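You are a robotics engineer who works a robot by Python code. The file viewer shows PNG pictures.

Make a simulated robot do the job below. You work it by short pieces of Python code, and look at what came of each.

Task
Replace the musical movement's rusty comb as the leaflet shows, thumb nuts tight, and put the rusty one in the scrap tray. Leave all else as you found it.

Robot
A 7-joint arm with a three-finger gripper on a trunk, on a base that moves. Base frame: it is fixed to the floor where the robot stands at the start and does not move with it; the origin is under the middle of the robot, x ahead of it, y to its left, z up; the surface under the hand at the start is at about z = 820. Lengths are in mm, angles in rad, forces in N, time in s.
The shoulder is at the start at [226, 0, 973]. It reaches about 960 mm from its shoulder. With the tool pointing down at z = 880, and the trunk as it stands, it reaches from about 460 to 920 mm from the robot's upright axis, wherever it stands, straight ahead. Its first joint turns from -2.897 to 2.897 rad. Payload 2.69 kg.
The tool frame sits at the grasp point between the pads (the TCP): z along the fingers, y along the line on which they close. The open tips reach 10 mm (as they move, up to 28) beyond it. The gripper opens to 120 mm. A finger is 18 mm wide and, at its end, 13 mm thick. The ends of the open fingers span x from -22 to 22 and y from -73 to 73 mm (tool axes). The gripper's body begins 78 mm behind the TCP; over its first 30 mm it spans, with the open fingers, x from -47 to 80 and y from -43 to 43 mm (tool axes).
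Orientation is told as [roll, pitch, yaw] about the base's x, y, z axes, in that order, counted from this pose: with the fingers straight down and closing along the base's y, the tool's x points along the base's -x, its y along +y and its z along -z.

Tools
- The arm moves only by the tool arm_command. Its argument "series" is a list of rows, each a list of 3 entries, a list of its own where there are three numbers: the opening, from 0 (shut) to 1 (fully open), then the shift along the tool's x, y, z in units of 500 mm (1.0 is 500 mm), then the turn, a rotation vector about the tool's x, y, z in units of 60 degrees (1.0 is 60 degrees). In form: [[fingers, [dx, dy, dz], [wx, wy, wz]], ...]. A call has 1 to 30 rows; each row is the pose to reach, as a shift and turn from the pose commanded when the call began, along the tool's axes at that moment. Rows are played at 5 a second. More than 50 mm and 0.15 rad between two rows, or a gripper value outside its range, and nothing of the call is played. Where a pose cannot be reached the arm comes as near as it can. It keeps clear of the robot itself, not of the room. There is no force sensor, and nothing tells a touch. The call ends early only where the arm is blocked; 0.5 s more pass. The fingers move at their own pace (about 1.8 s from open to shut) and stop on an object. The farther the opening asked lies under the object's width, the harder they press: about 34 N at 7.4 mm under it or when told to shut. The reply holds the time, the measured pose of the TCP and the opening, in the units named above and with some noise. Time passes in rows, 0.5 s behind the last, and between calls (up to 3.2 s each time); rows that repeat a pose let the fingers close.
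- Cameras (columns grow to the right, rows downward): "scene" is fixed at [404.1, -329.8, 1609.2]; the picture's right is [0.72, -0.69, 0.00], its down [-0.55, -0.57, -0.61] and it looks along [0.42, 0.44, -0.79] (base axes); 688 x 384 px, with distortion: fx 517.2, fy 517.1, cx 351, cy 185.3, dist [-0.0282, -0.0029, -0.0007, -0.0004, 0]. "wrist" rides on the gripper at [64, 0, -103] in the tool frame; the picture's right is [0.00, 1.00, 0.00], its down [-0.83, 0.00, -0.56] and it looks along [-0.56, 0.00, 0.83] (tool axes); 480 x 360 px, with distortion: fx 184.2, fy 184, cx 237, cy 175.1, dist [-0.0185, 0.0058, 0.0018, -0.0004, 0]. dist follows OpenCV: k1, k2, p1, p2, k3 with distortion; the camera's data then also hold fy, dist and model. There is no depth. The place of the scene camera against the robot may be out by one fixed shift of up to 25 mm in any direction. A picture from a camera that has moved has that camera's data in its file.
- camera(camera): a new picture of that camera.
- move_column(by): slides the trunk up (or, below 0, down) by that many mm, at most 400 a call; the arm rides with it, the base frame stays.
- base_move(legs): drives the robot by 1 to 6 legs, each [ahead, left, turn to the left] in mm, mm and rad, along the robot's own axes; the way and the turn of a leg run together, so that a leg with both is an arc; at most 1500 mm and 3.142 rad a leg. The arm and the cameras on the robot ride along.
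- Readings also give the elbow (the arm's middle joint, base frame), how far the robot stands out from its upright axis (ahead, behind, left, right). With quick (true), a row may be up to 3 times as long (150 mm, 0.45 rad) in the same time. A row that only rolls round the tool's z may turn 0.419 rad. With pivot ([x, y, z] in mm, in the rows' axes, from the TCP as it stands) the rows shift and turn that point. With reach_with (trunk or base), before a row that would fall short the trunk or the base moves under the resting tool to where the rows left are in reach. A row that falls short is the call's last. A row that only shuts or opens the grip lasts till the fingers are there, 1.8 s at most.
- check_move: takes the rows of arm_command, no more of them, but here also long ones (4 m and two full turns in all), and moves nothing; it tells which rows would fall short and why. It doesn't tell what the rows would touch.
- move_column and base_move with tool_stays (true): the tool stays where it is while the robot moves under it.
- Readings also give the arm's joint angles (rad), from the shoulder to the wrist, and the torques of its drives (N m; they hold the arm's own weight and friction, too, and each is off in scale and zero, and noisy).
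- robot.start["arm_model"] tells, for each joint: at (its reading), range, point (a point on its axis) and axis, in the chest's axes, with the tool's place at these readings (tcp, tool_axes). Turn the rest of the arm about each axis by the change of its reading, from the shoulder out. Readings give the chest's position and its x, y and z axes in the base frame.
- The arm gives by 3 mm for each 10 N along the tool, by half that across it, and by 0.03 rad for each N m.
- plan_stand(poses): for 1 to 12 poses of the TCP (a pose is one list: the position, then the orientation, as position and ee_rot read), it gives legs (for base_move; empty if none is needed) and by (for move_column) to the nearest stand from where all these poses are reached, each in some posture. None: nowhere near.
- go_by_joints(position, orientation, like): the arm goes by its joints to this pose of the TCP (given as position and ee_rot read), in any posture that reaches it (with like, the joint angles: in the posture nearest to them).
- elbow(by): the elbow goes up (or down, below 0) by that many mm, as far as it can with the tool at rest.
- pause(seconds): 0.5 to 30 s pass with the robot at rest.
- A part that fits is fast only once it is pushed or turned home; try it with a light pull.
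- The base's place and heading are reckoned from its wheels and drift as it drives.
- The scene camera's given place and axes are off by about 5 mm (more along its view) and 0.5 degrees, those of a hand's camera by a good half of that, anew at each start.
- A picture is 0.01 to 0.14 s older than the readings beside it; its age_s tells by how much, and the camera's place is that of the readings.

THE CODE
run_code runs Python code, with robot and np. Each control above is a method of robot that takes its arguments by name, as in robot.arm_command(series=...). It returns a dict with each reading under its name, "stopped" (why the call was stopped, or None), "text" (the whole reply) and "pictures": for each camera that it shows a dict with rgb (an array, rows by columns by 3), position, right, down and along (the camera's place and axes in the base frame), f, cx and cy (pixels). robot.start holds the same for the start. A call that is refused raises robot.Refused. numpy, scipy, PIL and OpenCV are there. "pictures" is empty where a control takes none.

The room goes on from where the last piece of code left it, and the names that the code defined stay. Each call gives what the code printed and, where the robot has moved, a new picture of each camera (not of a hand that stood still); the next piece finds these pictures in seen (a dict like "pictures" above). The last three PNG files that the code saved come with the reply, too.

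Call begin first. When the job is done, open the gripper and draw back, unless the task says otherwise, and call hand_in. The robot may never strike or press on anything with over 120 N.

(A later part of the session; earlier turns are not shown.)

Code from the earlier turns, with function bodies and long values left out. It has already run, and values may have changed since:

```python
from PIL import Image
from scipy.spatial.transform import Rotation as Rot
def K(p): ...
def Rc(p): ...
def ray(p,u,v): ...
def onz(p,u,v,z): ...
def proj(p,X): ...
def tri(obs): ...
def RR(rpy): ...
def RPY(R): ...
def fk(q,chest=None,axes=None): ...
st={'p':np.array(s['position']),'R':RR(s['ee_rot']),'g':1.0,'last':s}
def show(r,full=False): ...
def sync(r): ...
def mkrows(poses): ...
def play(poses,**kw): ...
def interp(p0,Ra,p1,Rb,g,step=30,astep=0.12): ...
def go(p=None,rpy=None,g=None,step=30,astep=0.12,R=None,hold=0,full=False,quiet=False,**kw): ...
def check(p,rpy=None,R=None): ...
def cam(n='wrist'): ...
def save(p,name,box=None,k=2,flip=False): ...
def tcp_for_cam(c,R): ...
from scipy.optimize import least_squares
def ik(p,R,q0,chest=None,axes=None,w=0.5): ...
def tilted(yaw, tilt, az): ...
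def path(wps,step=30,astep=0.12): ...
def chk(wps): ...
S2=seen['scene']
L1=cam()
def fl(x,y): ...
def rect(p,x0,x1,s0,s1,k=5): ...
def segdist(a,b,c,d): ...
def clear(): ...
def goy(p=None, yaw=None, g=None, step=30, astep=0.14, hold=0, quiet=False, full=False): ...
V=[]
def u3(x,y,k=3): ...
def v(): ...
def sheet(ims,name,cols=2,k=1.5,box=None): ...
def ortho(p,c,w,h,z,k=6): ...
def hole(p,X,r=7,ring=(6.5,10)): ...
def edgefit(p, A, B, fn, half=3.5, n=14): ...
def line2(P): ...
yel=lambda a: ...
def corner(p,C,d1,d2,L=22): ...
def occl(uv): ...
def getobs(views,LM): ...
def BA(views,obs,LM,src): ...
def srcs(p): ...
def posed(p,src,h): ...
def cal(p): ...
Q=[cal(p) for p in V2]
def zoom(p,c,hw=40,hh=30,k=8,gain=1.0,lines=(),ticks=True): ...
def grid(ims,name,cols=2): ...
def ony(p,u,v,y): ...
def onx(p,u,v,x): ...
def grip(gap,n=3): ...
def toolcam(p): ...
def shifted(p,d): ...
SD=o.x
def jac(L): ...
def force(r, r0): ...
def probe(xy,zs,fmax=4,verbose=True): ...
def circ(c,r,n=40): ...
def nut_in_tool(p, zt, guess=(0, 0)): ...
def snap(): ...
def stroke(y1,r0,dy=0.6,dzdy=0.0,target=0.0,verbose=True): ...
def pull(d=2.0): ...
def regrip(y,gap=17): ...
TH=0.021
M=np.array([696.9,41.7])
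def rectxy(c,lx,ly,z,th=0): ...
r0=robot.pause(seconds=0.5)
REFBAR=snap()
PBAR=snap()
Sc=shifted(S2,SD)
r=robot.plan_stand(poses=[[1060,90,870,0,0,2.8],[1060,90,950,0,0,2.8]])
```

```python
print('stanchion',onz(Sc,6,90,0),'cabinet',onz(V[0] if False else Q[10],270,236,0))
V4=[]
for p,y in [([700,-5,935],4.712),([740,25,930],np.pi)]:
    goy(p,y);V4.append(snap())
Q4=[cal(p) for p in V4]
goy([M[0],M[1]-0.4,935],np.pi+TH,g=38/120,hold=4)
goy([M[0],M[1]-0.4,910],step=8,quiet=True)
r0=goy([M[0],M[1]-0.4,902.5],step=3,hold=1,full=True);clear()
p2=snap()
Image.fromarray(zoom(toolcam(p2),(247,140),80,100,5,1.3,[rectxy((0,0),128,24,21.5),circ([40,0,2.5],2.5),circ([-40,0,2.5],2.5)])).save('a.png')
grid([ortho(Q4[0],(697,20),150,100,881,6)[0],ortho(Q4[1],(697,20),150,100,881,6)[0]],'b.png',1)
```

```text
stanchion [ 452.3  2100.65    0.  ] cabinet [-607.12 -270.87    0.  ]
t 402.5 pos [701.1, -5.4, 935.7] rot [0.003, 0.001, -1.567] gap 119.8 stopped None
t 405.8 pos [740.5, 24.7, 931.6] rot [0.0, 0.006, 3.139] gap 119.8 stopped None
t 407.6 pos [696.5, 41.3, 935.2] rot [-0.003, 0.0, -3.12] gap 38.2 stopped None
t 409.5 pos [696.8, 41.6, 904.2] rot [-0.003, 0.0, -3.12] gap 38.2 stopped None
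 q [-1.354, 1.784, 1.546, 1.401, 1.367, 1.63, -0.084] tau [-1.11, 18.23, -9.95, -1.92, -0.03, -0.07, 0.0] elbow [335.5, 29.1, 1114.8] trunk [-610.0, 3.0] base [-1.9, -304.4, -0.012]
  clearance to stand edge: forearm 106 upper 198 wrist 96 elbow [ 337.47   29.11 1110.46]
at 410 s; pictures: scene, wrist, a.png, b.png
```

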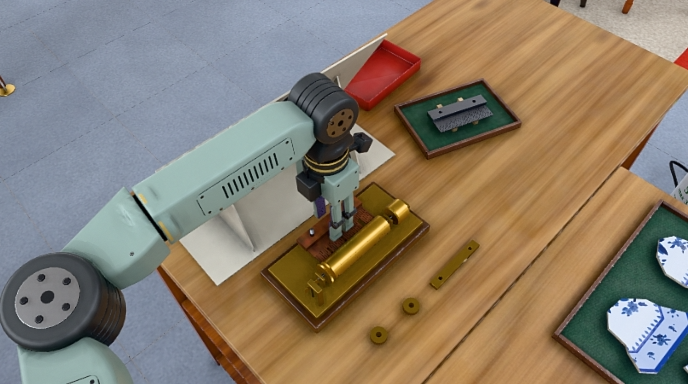

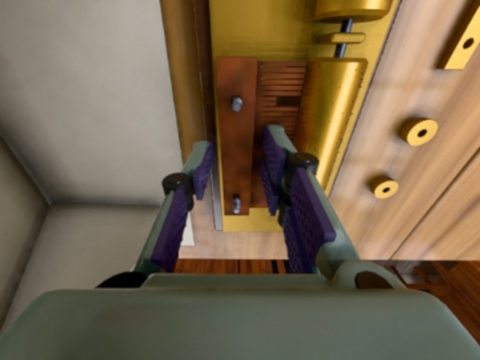

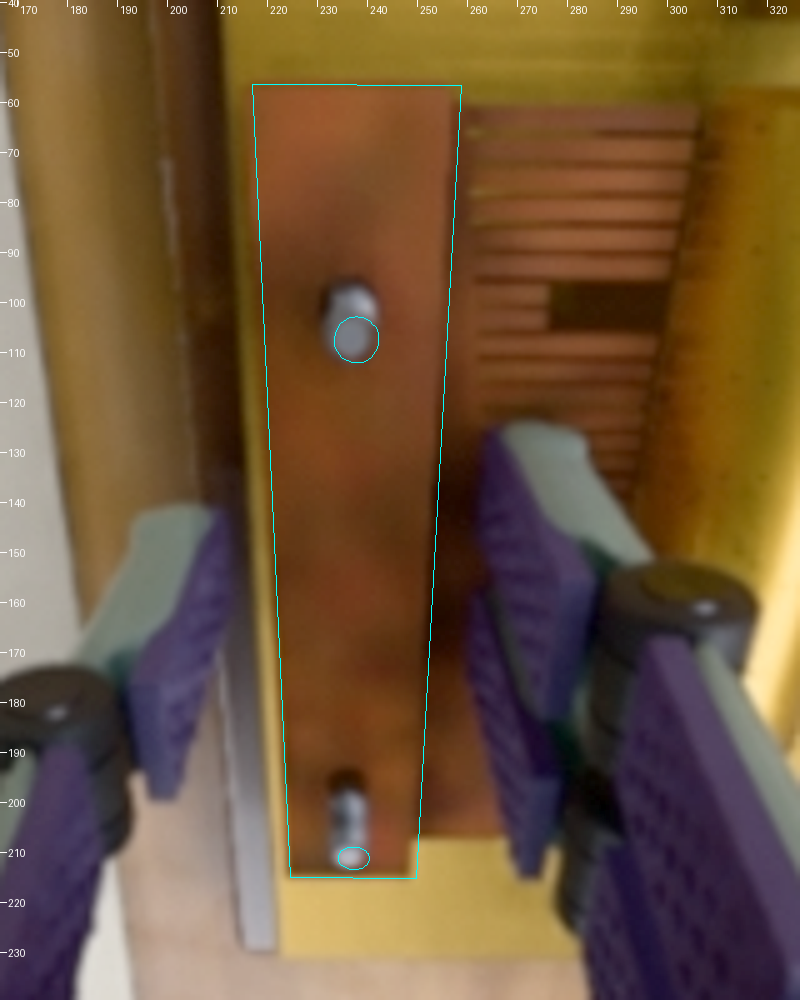

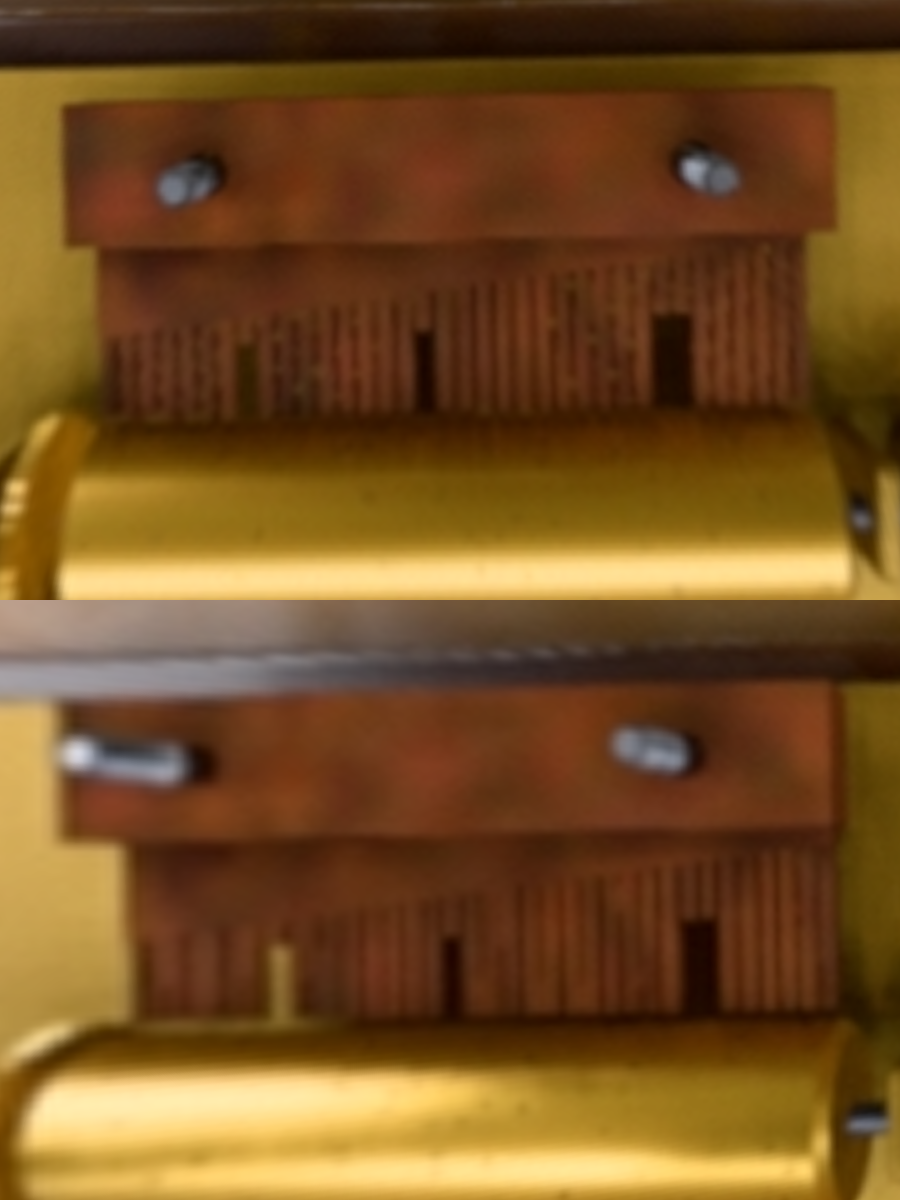

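```python
goy([M[0],M[1]-0.1,902.5],quiet=True);r0=robot.pause(seconds=0.5)
grip(12);REFC=snap();print(force(st['last'],r0).round(1))
LIFT=[]
for z in (904,906,909,913,918,924,930,936,942):
    r=goy([M[0],M[1]-0.1,z],quiet=True);F=force(r,r0);print(z,r['position'],r['finger_gap'],F.round(1))
    if z>=924: LIFT.append(snap())
    if F[2]<-11: break
grid([zoom(toolcam(p),(250,140),55,90,5,1.3,[rectxy((0,0),128,24,21.5),circ([40,0,21.5],3.5),circ([-40,0,21.5],3.5)]) for p in (REFC,LIFT[1],LIFT[-1])],'a.png',3)
```

```text
t 412.2 pos [696.6, 41.7, 904.5] rot [-0.003, 0.0, -3.12] gap 24.2 stopped None
[ 0.6  0.2 -0.2]
904 [696.6, 41.6, 904.5] 24.2 [ 0.6  0.2 -0.4]
906 [696.6, 41.7, 904.7] 24.2 [ 0.2  0.3 -4.2]
909 [696.6, 40.8, 907.0] 24.2 [ 0.6  1.9 -4.1]
913 [697.2, 40.6, 911.1] 24.2 [-0.2  0.2 -4.3]
918 [697.0, 42.3, 917.0] 24.2 [-0.2  0.  -4.6]
924 [696.3, 41.1, 922.9] 24.2 [ 0.4 -0.1 -3.1]
930 [696.1, 42.4, 929.7] 24.2 [-0.1 -0.  -2.7]
936 [697.5, 43.0, 935.7] 24.2 [-0.   0.  -3.4]
942 [697.3, 42.6, 940.5] 24.2 [ 0.1 -0.  -3.3]
at 420 s; pictures: scene, wrist, a.png
```

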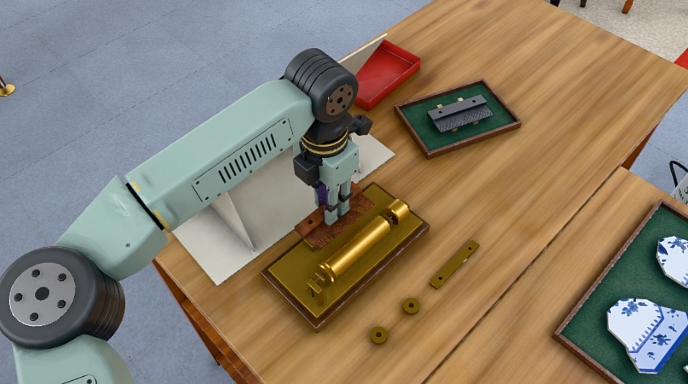

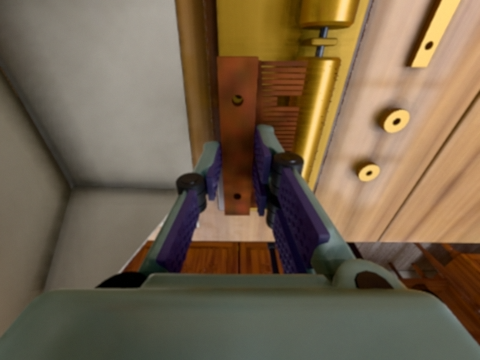

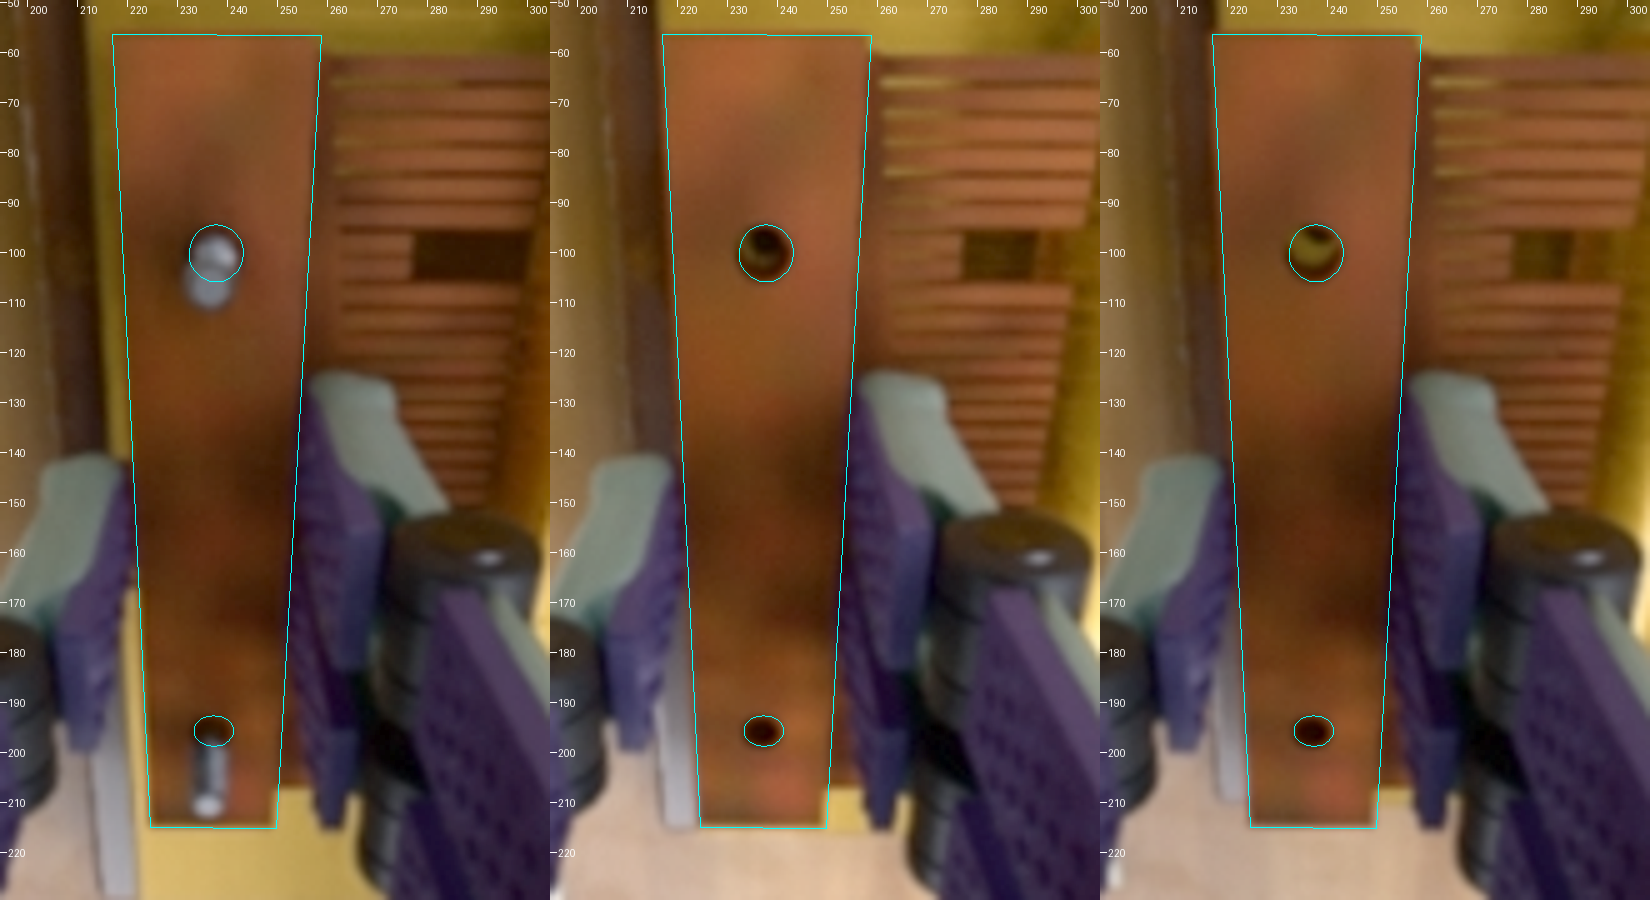

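```python
goy([M[0],M[1]-0.1,955],step=8,quiet=True);LIFT.append(snap())
goy([M[0],M[1]-50,950],step=15);BARE=snap()
save(BARE,'a.png',k=2.5)
goy([640,-150,1020],step=25);
chk([([520,-300,1150],st['R'])])
goy([520,-300,1140],step=25,full=True);print(st['last']['text'])
```

```text
t 422.0 pos [700.4, -9.5, 951.4] rot [-0.004, 0.0, -3.117] gap 24.2 stopped None
t 424.3 pos [639.3, -151.6, 1019.5] rot [-0.004, -0.001, -3.12] gap 24.2 stopped None
every row is in reach
t 426.9 pos [521.5, -300.9, 1138.8] rot [-0.001, 0.0, -3.122] gap 24.2 stopped None
 q [-1.262, 2.063, 0.833, 1.988, 0.771, 1.932, -1.1] tau [-1.37, 9.53, -7.3, -6.35, -0.11, -0.1, 0.08] elbow [346.5, -26.2, 1224.4] trunk [-610.0, 3.0] base [-1.9, -304.4, -0.012]
time_s: 426.9
position: [521.5, -300.9, 1138.8]
ee_rot: [-0.001, 0.0, -3.122]
finger_gap: 24.2
joint angles: [-1.262, 2.063, 0.833, 1.988, 0.771, 1.932, -1.1]
joint torques: [-1.37, 9.53, -7.3, -6.35, -0.11, -0.1, 0.08]
elbow: [346.5, -26.2, 1224.4]
joints allow a turn about the tool's z of: [4.189, 0.0]
trunk travel left (down, up): [-610.0, 3.0]
robot x, y, heading: [-1.9, -304.4, -0.012]
stands out: [610.0, 306.0, 354.0, 306.0]
chest position: [123.6, -305.4, 1031.8]
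chest axes: [[1.0, -0.0067, -0.0003], [0.0067, 1.0, -0.0001], [0.0003, 0.0001, 1.0]]
at 427 s; pictures: scene, wrist, a.png
```

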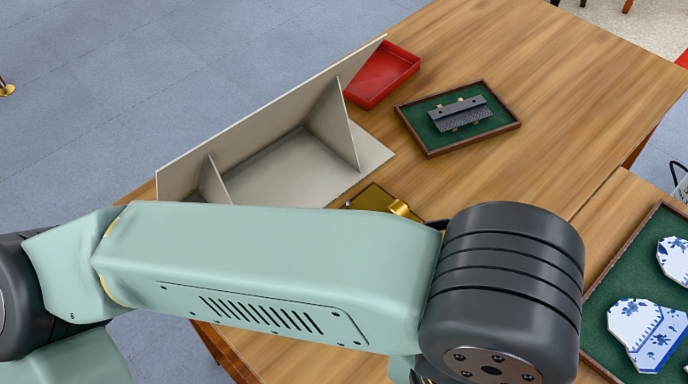

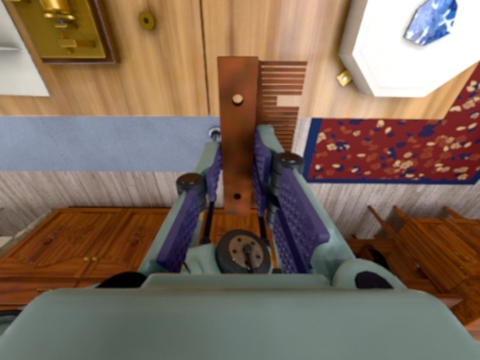

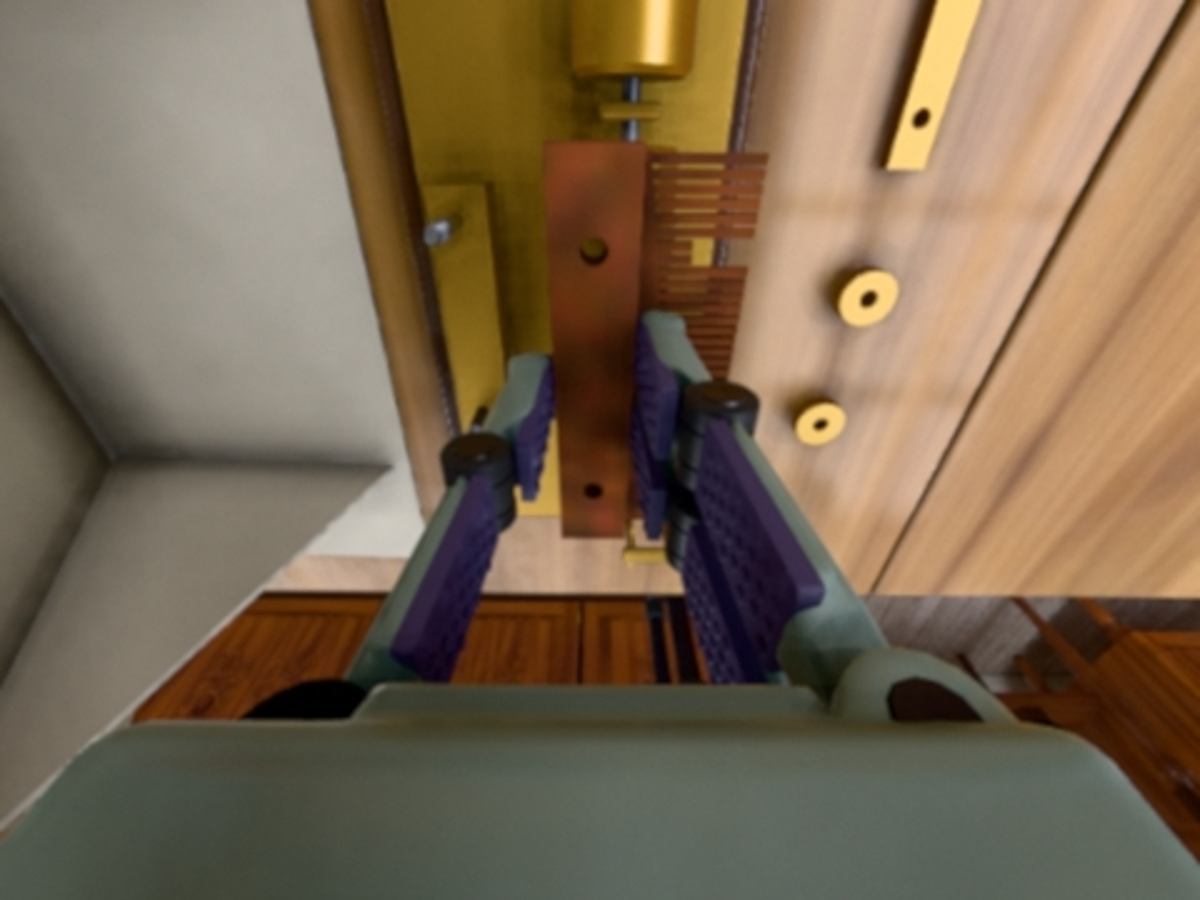

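```python
W=seen['wrist'];print('cabinet',onz(W,60,207,0),onz(W,180,208,0))
chk([([505,-300,1165],st['R'])])
goy([505,-300,1160],step=10,full=True)
def drive(legs):
    r=robot.base_move(legs=legs);show(r,True);print(r['stopped'],r['stands out']);sync(r)
    st['yaw']=st['yaw']+((r['ee_rot'][2]-st['yaw']+np.pi)%(2*np.pi)-np.pi);return r
r=drive([[-90,0,0],[0,1110,0]])
```

```text
cabinet [-645.13 1316.31    0.  ] [-624.51  196.43    0.  ]
every row is in reach
t 427.9 pos [506.1, -300.2, 1160.2] rot [-0.003, 0.0, -3.122] gap 24.2 stopped None
 q [-1.253, 2.063, 0.766, 1.963, 0.735, 1.991, -1.138] tau [-1.01, 10.35, -6.91, -6.31, -0.12, 0.03, 0.08] elbow [343.6, -24.8, 1225.2] trunk [-610.0, 3.0] base [-1.9, -304.4, -0.012]
t 437.3 pos [438.0, 774.6, 1159.8] rot [-0.004, 0.0, 3.137] gap 24.2 stopped None
 q [-1.253, 2.065, 0.768, 1.962, 0.735, 1.991, -1.138] tau [-0.98, 10.13, -6.98, -5.97, 0.01, 0.01, 0.03] elbow [287.6, 1055.4, 1224.9] trunk [-609.0, 4.0] base [-68.1, 784.4, -0.032]
None [595.0, 306.0, 351.0, 306.0]
at 437 s; pictures: scene, wrist
```

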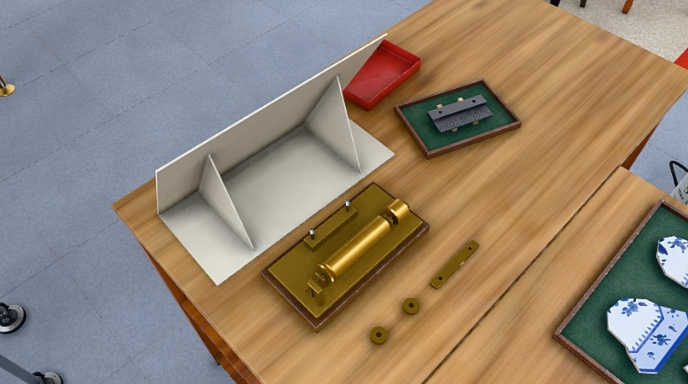

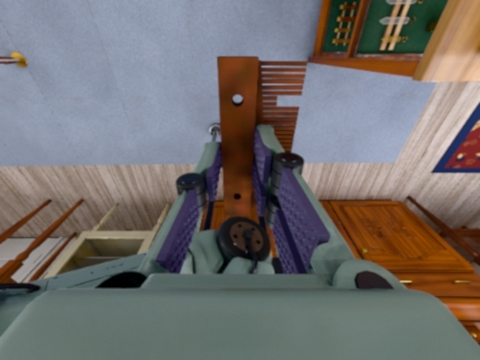

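```python
def leg_to(x,y,L=None):
    L=L or st['last'];bx,by,h=L['robot x, y, heading'];d=np.array([x-bx,y-by]);c,s_=np.cos(h),np.sin(h)
    return [float(c*d[0]+s_*d[1]),float(-s_*d[0]+c*d[1]),0]
r=drive([leg_to(1130,815)])
h=r['robot x, y, heading'][2]
if not r['stopped']: r=drive([[0,0,-np.pi/2-h]])
```

```text
t 443.7 pos [1658.4, 818.5, 1160.2] rot [-0.002, 0.0, -3.133] gap 24.2 stopped None
 q [-1.253, 2.065, 0.768, 1.962, 0.735, 1.991, -1.138] tau [-1.41, 9.73, -7.31, -6.01, 0.0, -0.07, 0.01] elbow [1501.2, 1094.1, 1226.7] trunk [-609.0, 4.0] base [1147.8, 820.6, -0.019]
None [595.0, 306.0, 351.0, 306.0]
t 447.8 pos [1173.1, 314.1, 1158.9] rot [-0.004, -0.003, 1.625] gap 24.2 stopped None
 q [-1.253, 2.065, 0.768, 1.962, 0.735, 1.991, -1.138] tau [-1.62, 9.23, -7.34, -6.1, -0.04, -0.09, 0.03] elbow [1443.9, 483.9, 1224.3] trunk [-609.0, 4.0] base [1152.4, 823.2, -1.543]
None [595.0, 306.0, 351.0, 306.0]
at 448 s; pictures: scene, wrist
```

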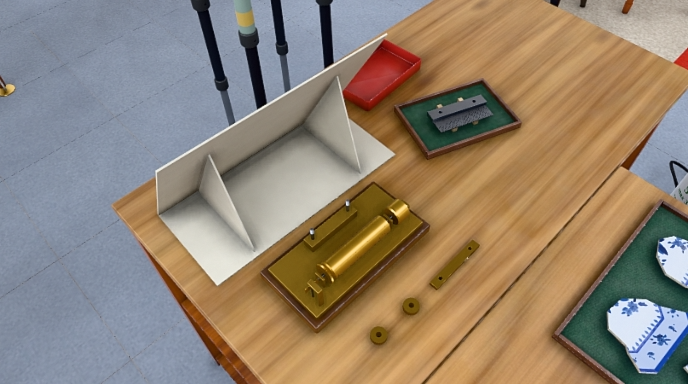

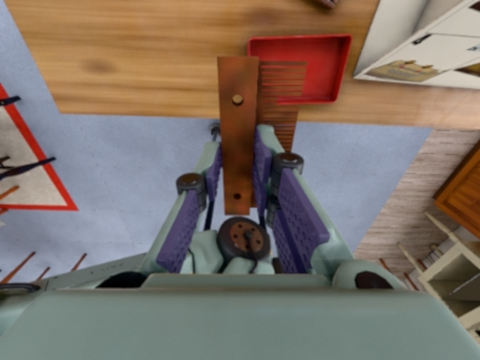

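```python
p=snap();q=cal(p);T1=q
for n,uv,z in [('tray',(248,39),845),('tray',(351,36),845),('tray',(335,101),845),('stand front corner',(353,78),822),('table edge',(60,112),819),('table edge',(470,128),819)]: print(n,onz(q,*uv,z))
st['yaw']=1.625
goy([1110,290,1060],st['yaw'],step=20,full=True)
goy([1100,290,980],np.pi,step=20,astep=0.1,full=True)
T2=cal(snap());save(T2,'a.png',k=2.5)
```

```text
tray [1160.38  224.47  845.  ]
tray [973.   207.74 845.  ]
tray [962.86 320.88 845.  ]
stand front corner [928.79 276.16 822.  ]
table edge [1594.77  388.37  819.  ]
table edge [590.49 365.02 819.  ]
t 449.9 pos [1111.6, 290.5, 1059.1] rot [0.001, 0.005, 1.627] gap 24.2 stopped None
 q [-1.112, 2.023, 0.976, 2.15, 0.864, 1.752, -1.274] tau [-1.72, 9.71, -8.22, -5.84, -0.08, -0.15, -0.01] elbow [1432.5, 436.0, 1206.0] trunk [-609.0, 4.0] base [1152.4, 823.1, -1.541]
t 453.5 pos [1098.9, 289.7, 980.5] rot [0.002, 0.002, -3.139] gap 24.2 stopped None
 q [-1.107, 2.023, 1.157, 2.293, 0.97, 1.555, -2.826] tau [-1.24, 9.96, -8.36, -5.46, 0.01, -0.08, 0.0] elbow [1428.5, 432.2, 1202.2] trunk [-609.0, 4.0] base [1152.4, 823.2, -1.541]
at 454 s; pictures: scene, wrist, a.png
```

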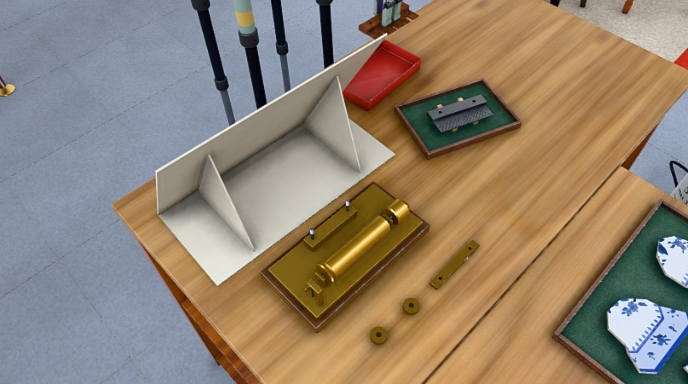

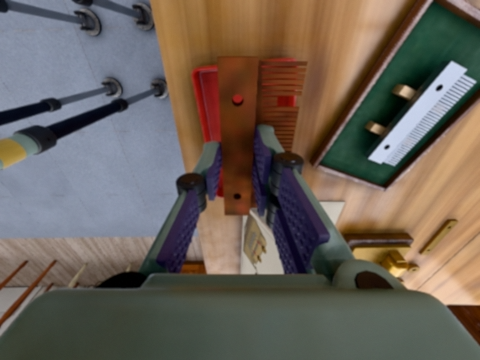

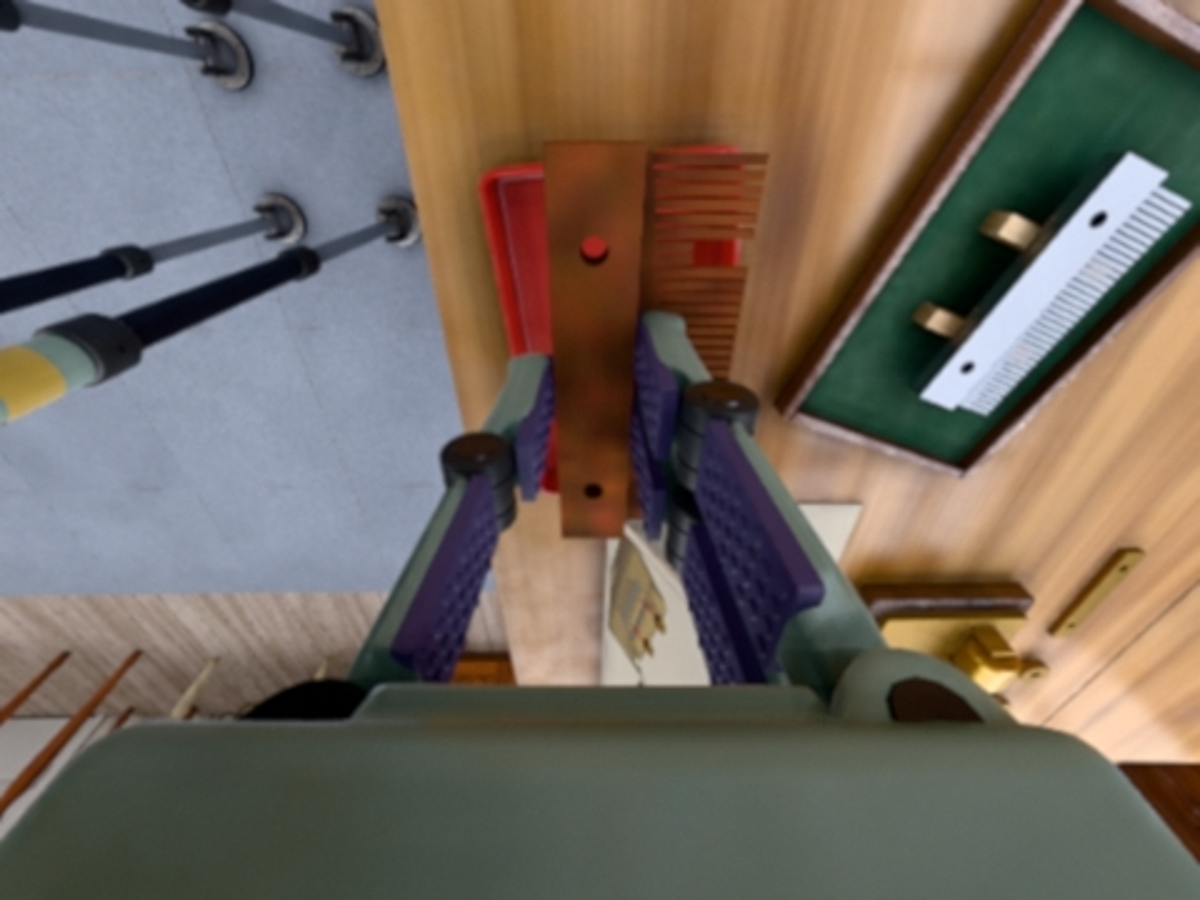

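```python
save(L1,'b.png',box=(420,100,480,140),k=12,flip=True)
print(onz(T2,*u3(481,172,2.5),845),onz(T2,*u3(738,145,2.5),845))
goy([1061,288,900],np.pi+0.06,step=15,full=True);T3=cal(snap())
save(T3,'a.png',k=2.5)
```

```text
[1151.43  341.06  845.  ] [1162.63  226.4   845.  ]
t 455.6 pos [1060.3, 288.6, 902.1] rot [0.005, -0.006, -3.083] gap 24.2 stopped None
 q [-0.953, 2.025, 1.401, 2.37, 1.138, 1.354, -3.014] tau [-1.39, 9.67, -8.87, -3.83, -0.11, 0.06, 0.06] elbow [1403.2, 385.1, 1199.0] trunk [-609.0, 4.0] base [1152.4, 823.2, -1.541]
at 456 s; pictures: scene, wrist, b.png, a.png
```

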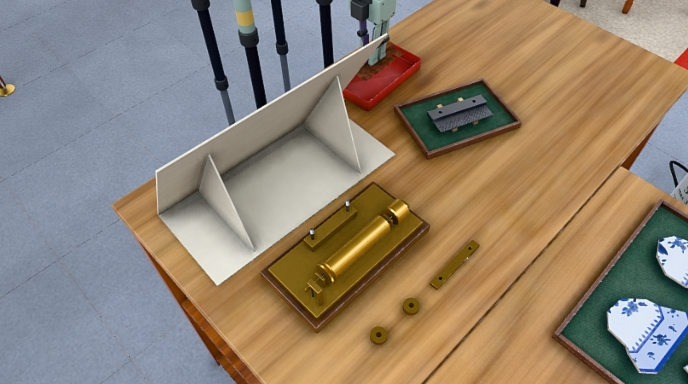

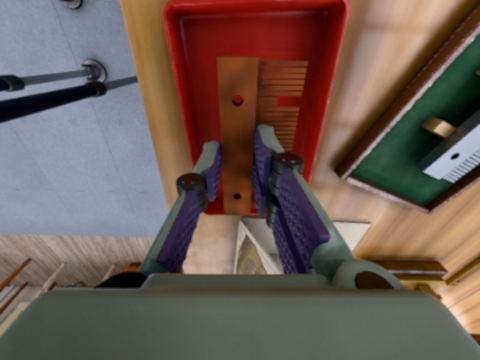

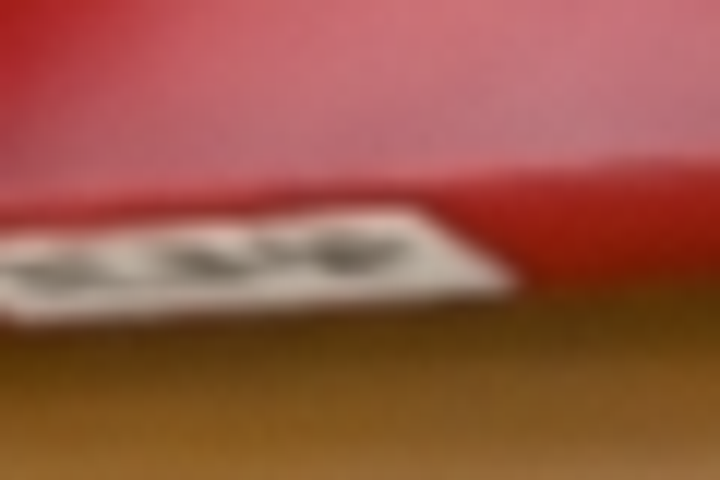

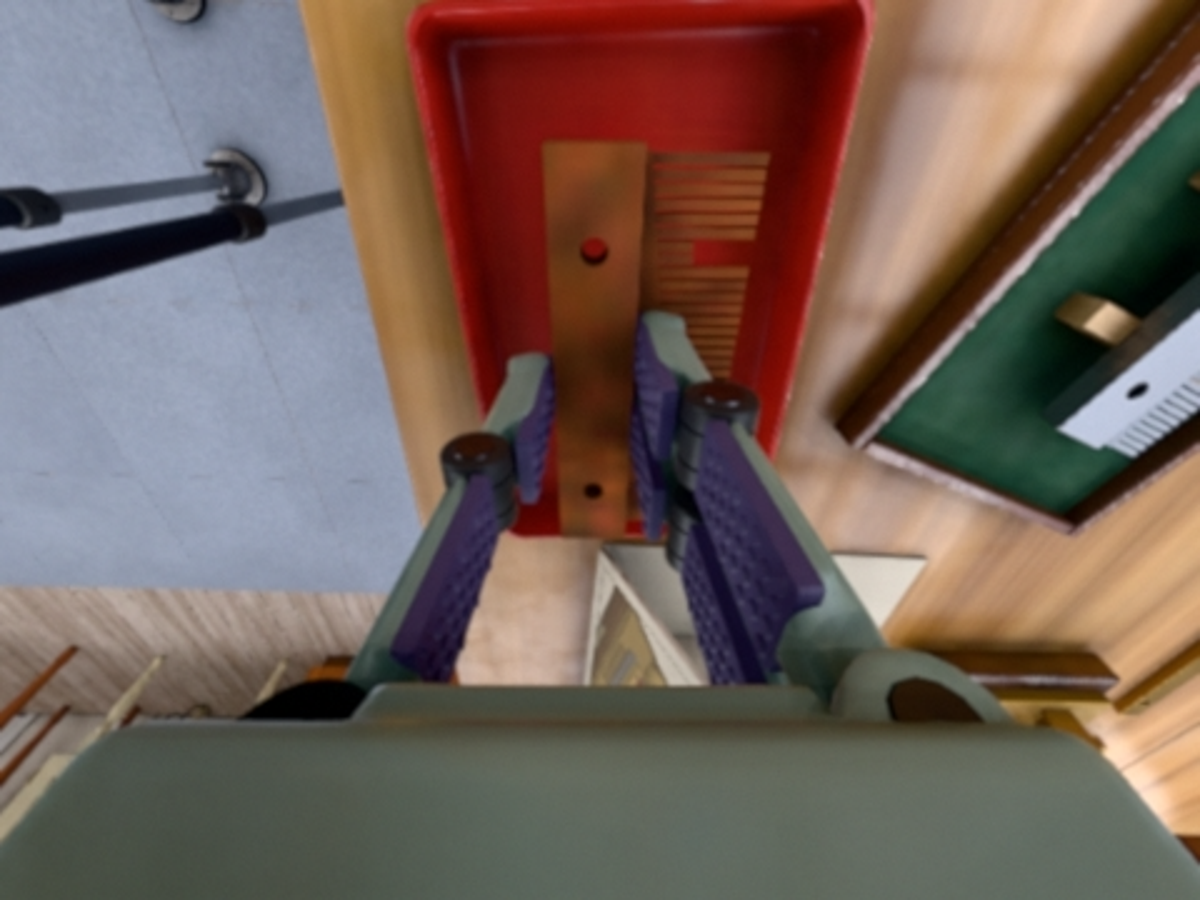

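```python
goy([1061,288,872],np.pi-0.04,step=8,full=True)
z,F=probe([1061,288],[868,865,862,860,859,858,857,856,855,854,853,852,851,850],fmax=4.5)
print(z,F)
if F[2]>4.5:
    play([(st['p'],st['R'],38/120)]*2);goy([1061,288,900],step=8);goy([1075,270,950],2.9,g=1.0,step=15)
```

```text
t 457.2 pos [1060.2, 285.5, 872.4] rot [0.002, 0.001, 3.107] gap 24.2 stopped None
 q [-0.92, 1.948, 1.463, 2.384, 1.236, 1.37, -2.958] tau [-1.49, 10.22, -9.07, -3.34, -0.09, -0.1, 0.05] elbow [1405.2, 372.7, 1168.2] trunk [-609.0, 4.0] base [1152.4, 823.2, -1.541]
868 [1061.9, 286.8, 868.7] F [-0. -0. -0.] 24.2
865 [1061.1, 285.5, 864.8] F [-0.3 -0.3 -1.4] 24.2
862 [1059.4, 285.2, 862.3] F [-0.3 -0.5 -2.3] 24.2
860 [1059.1, 286.2, 861.7] F [ 0.2 -0.1 -1.1] 24.2
859 [1059.5, 286.6, 860.3] F [ 0.3 -0.4 -1.3] 24.2
858 [1061.2, 287.1, 858.2] F [ 0.1 -0.3 -1.3] 24.2
857 [1061.6, 287.1, 858.2] F [ 0.3 -0.3 -0.6] 24.2
856 [1062.0, 286.0, 857.3] F [ 0.1 -0.1 -1. ] 24.2
855 [1061.8, 286.6, 857.5] F [-0.1 -0.8 -1.8] 24.2
854 [1061.6, 286.4, 857.5] F [1.1 0.6 3.3] 24.2
853 [1061.5, 286.3, 857.5] F [0.7 0.3 8.9] 24.2
853 [0.7  0.27 8.92]
t 464.9 pos [1061.4, 286.2, 901.7] rot [0.0, -0.001, 3.109] gap 37.6 stopped None
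t 466.1 pos [1072.8, 271.2, 950.7] rot [0.003, -0.005, 2.899] gap 117.5 stopped None
at 466 s; pictures: scene, wrist
```

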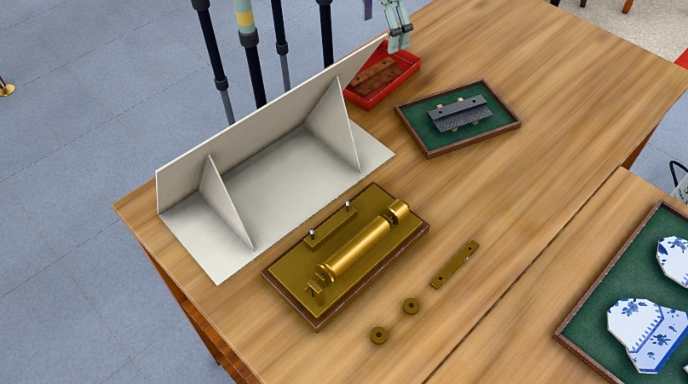

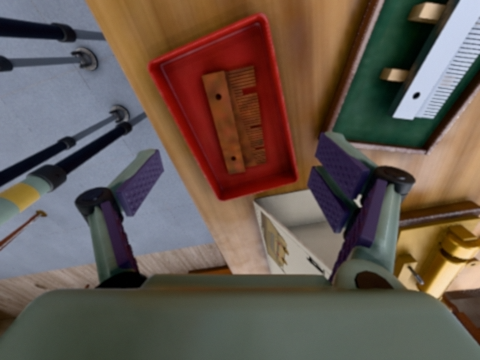

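```python
V5=[]
for p,y in [([1130,60,930],2.8),([1100,70,920],1.2),([1075,80,925],-0.35),([1100,70,915],2.8)]:
    goy(p,y,full=True);V5.append(snap())
Q5=[cal(p) for p in V5]
sheet(V5,'a.png',k=2.2,box=(90,0,390,260))
```

```text
t 468.1 pos [1129.2, 58.6, 930.3] rot [-0.003, 0.001, 2.799] gap 119.5 stopped None
 q [-0.745, 1.862, 1.51, 1.59, 1.279, 1.627, -2.063] tau [-1.42, 16.94, -10.06, -2.34, 0.03, -0.06, -0.03] elbow [1376.0, 323.3, 1136.6] trunk [-609.0, 4.0] base [1152.4, 823.2, -1.541]
t 471.3 pos [1099.9, 69.5, 922.2] rot [0.004, 0.005, 1.196] gap 119.5 stopped None
 q [-0.705, 1.751, 1.421, 1.644, 1.379, 1.7, -0.562] tau [-1.59, 16.13, -10.66, -1.47, -0.07, 0.0, 0.0] elbow [1367.4, 310.6, 1104.8] trunk [-609.0, 4.0] base [1152.4, 823.2, -1.541]
t 474.5 pos [1074.2, 79.5, 926.9] rot [-0.004, 0.003, -0.354] gap 119.5 stopped None
 q [-0.661, 1.731, 1.386, 1.66, 1.391, 1.733, 0.923] tau [-0.79, 16.33, -10.45, -1.76, -0.07, 0.12, 0.03] elbow [1354.9, 297.7, 1095.0] trunk [-609.0, 4.0] base [1152.4, 823.2, -1.541]
t 480.4 pos [1101.2, 69.1, 917.0] rot [0.003, 0.0, 2.803] gap 119.5 stopped None
 q [-0.716, 1.913, 1.578, 1.644, 1.234, 1.538, -2.124] tau [-1.38, 16.21, -9.86, -3.16, -0.07, 0.03, 0.02] elbow [1358.5, 320.8, 1152.2] trunk [-609.0, 4.0] base [1152.4, 823.2, -1.541]
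at 481 s; pictures: scene, wrist, a.png
```

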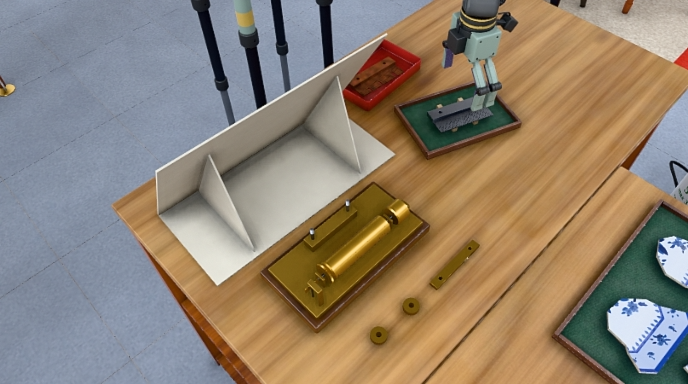

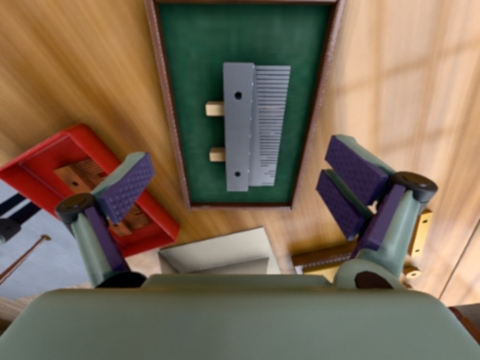

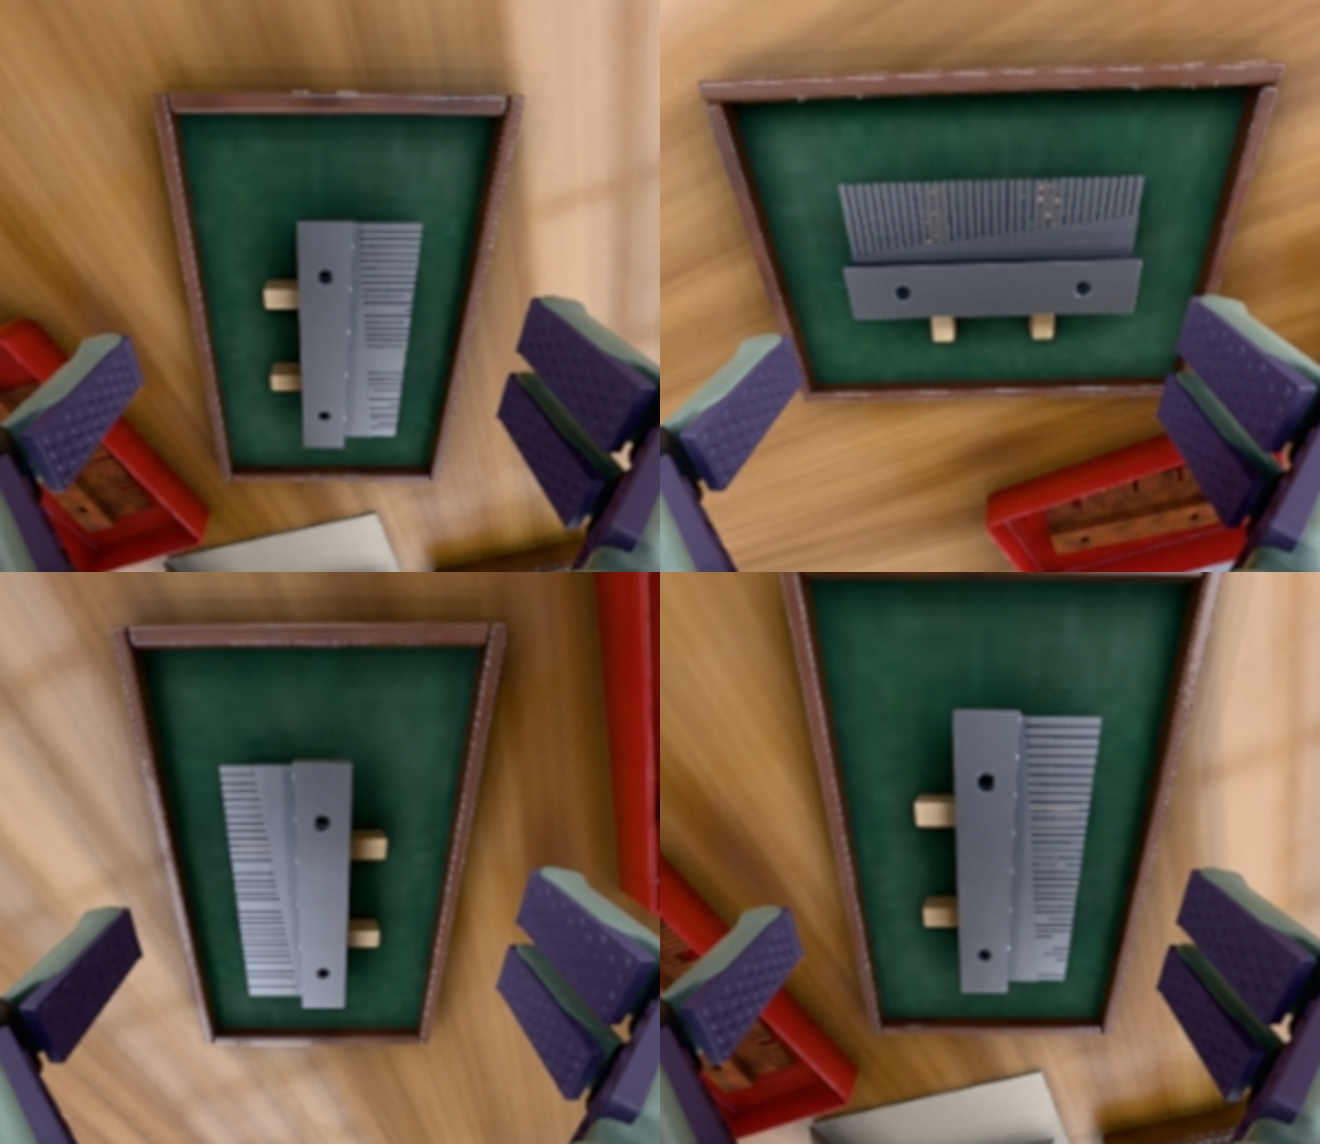

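```python
def sh(i,x,y): 
    ox,oy=(i%2)*660,(i//2)*572;u,v_=u3(x-ox,y-oy,2.2);return (Q5[i],u+90,v_)
Hn,e=tri([sh(0,324,415),sh(1,1083,288),sh(2,322,823),sh(3,985,955)]);print(Hn,e)
Hf,e=tri([sh(0,325,276),sh(1,903,293),sh(2,323,973),sh(3,987,782)]);print(Hf,e)
for X in (Hn,Hf):
    o=[(q,*hole(q,X,r=5.5,ring=(5.5,9))[0]) for q in Q5];print(*tri(o));X[:]=tri(o)[0]
print(np.linalg.norm(Hf-Hn),np.arctan2(*(Hf-Hn)[1::-1]),(Hf+Hn)/2)
print('teeth tip',tri([sh(0,422,224),sh(1,839,185),sh(2,249,995),sh(3,1102,717)]))
print('batten',tri([sh(0,263,288),sh(1,932,340),sh(3,914,805)]))
for q in Q5: print(q['T'][0]-q['cmd'][0],Rot.from_matrix(q['T'][1]@q['cmd'][1].T).as_rotvec()*1000)
```

```text
[1058.27   83.71  851.35] [array([ 0.5, -0.1]), array([0. , 0.6]), array([ 0.1, -0.2]), array([-0. , -0.1])]
[1134.08   56.8   851.26] [array([ 0.5, -0.1]), array([-0.1,  0.2]), array([ 0.1, -0.1]), array([-0.3,  0.1])]
[1058.19   83.79  851.25] [array([ 0.6, -0.4]), array([0.1, 0.9]), array([ 0.3, -0.2]), array([0.3, 0. ])]
[1134.05   56.85  851.44] [array([ 0.5, -0.3]), array([0.1, 0.5]), array([ 0.3, -0.1]), array([0.3, 0.1])]
80.49791386622826 -0.3413315833174078 [1096.12   70.32  851.34]
teeth tip (array([1139.99,    8.44,  843.09]), [array([ 0.7, -0.4]), array([-0.1,  0.4]), array([ 0.3, -0.1]), array([-0.1,  0.5])])
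batten (array([1134.76,   88.87,  840.12]), [array([0.7, 0.1]), array([0.9, 1. ]), array([ 0.2, -1.3])])
[-0.08 -1.05  0.43] [-2.51 -2.66  2.01]
[-0.28 -0.4   1.14] [-2.49  2.97  1.42]
[-0.04 -0.76  1.46] [-1.47  4.13  1.47]
[ 0.94 -0.92  1.32] [-3.1  -0.24  3.41]
at 481 s; pictures: none, as the robot has not moved
```

```python
def debias(Qs):
    dp=1.5*np.mean([q['T'][0]-q['cmd'][0] for q in Qs],0);dr=1.5*np.mean([Rot.from_matrix(q['T'][1]@q['cmd'][1].T).as_rotvec() for q in Qs],0)
    st['p']=st['p']+dp;st['R']=Rot.from_rotvec(dr).as_matrix()@st['R'];print('debias',dp,dr*1000)
debias(Q5)
def part_in_tool(p,zt,x0=0,y0=0,th=0,sp=80.3):
    q=toolcam(p);uv=[hole(q,[x0+a*40.15*np.cos(th),y0+a*40.15*np.sin(th),zt],r=5.2,ring=(5.2,7.5))[0] for a in (1,-1)]
    def f(x): return np.concatenate([proj(q,[x[0]+a*sp/2*np.cos(x[3]),x[1]+a*sp/2*np.sin(x[3]),x[2]])[0]-u for a,u in zip((1,-1),uv)])
    return least_squares(f,[x0,y0,zt,th]).x,uv
C=np.array([1096.1,70.1]);CY=np.pi-0.341
goy([C[0],C[1],895],CY,g=38/120,hold=5);goy([C[0],C[1],884],step=6)
p=snap();x,uv=part_in_tool(p,32.7);print(x,x[3]*1000,uv)
print('old comb ref',part_in_tool(T3,21.5))
Image.fromarray(zoom(toolcam(p),(247,140),80,100,5,1.3,[rectxy((0,0),128,24,32.7),circ([40,0,32.7],3.5),circ([-40,0,32.7],3.5)])).save('a.png')
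```

```text
debias [ 0.2  -1.17  1.63] [-3.59  1.58  3.11]
t 482.2 pos [1094.9, 70.6, 895.4] rot [0.001, 0.002, 2.797] gap 38.2 stopped None
t 483.0 pos [1095.1, 69.5, 884.2] rot [0.001, 0.002, 2.797] gap 38.2 stopped None
[ 1.19 -0.94 30.9  -0.  ] -0.5373053264422781 [array([236.33,  95.29]), array([236.29, 188.28])]
old comb ref (array([-2.16, -0.86, 23.91, -0.  ]), [array([236.23, 102.68]), array([236.46, 195.99])])
at 483 s; pictures: scene, wrist, a.png
```

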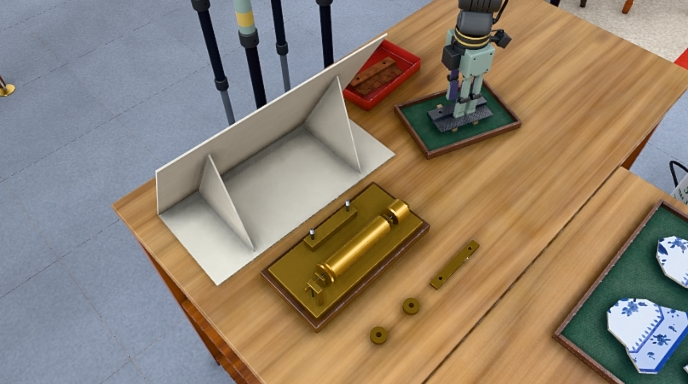

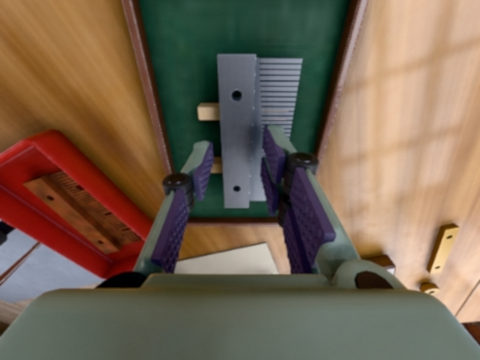

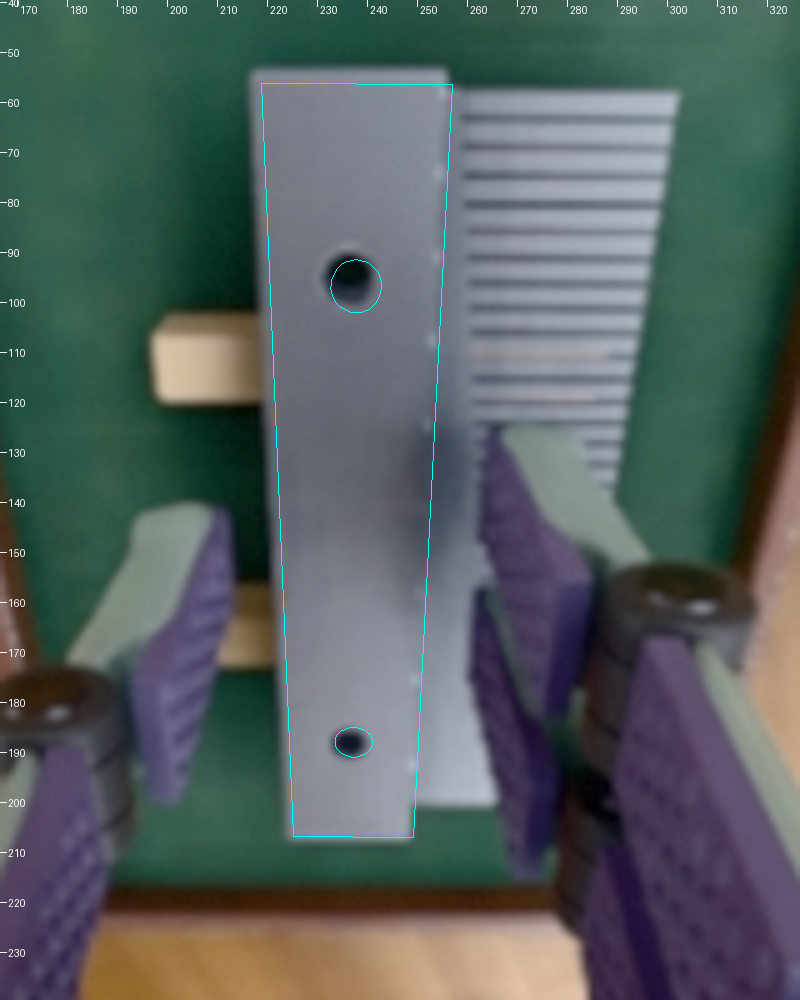

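```python
def tmove(d,**k): return goy(st['p']+st['R']@np.array(d,float),**k)
r0=robot.pause(seconds=0.5)
r=tmove([0.8,-0.7,6],step=3);print(force(r,r0).round(1))
r=tmove([0,0,4.2],step=2);print(force(r,r0).round(1))
p=snap();x,uv=part_in_tool(p,21.5);print(x,x[3]*1000,uv)
r0=st['last'];grip(12);NC0=snap();print(force(st['last'],r0).round(1));x,uv=part_in_tool(NC0,21.5);print(x,x[3]*1000,uv)
for dz in (2,3,5,20):
    r=tmove([0,0,-dz],step=5);print(force(r,r0).round(1))
NC1=snap();x,uv=part_in_tool(NC1,21.5);print(x,x[3]*1000,uv)
grid([zoom(toolcam(p),(260,140),55,90,5,1.3,[rectxy((0,0),128,24,21.5),circ([40,0,21.5],3.5),circ([-40,0,21.5],3.5)]) for p in (REFC,NC0,NC1)],'a.png',3)
```

```text
t 484.8 pos [1096.7, 70.4, 877.2] rot [0.001, 0.002, 2.797] gap 38.2 stopped None
[ 0.3 -0.   0.1]
t 486.0 pos [1096.2, 71.1, 874.1] rot [0.002, 0.001, 2.796] gap 38.2 stopped None
[-0.2 -0.3 -1. ]
[-0.56  0.64 20.53  0.  ] 1.2895503381310003 [array([238.83, 101.27]), array([237.94, 197.09])]
t 487.9 pos [1096.2, 70.9, 874.4] rot [0.004, 0.002, 2.797] gap 24.0 stopped None
[-0.1 -0.6  0.5]
[-0.6  -0.34 20.63  0.  ] 0.5406022049060206 [array([237.25, 101.29]), array([236.86, 197.05])]
t 488.8 pos [1096.4, 71.0, 874.5] rot [0.003, 0.002, 2.797] gap 24.0 stopped None
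[ 0.1 -0.2 -4.1]
t 489.3 pos [1096.5, 69.4, 876.6] rot [0.003, 0.002, 2.797] gap 24.0 stopped None
[-0.  -0.2 -3.1]
t 490.0 pos [1095.2, 69.6, 883.8] rot [0.003, 0.002, 2.797] gap 24.0 stopped None
[-0.  -0.5 -3.1]
t 491.2 pos [1096.9, 70.9, 901.7] rot [0.003, 0.002, 2.795] gap 24.0 stopped None
[-0.1 -0.3 -3.4]
[-0.59 -0.27 20.61  0.  ] 1.9545875974660705 [array([237.45, 101.29]), array([236.87, 197.06])]
at 492 s; pictures: scene, wrist, a.png
```

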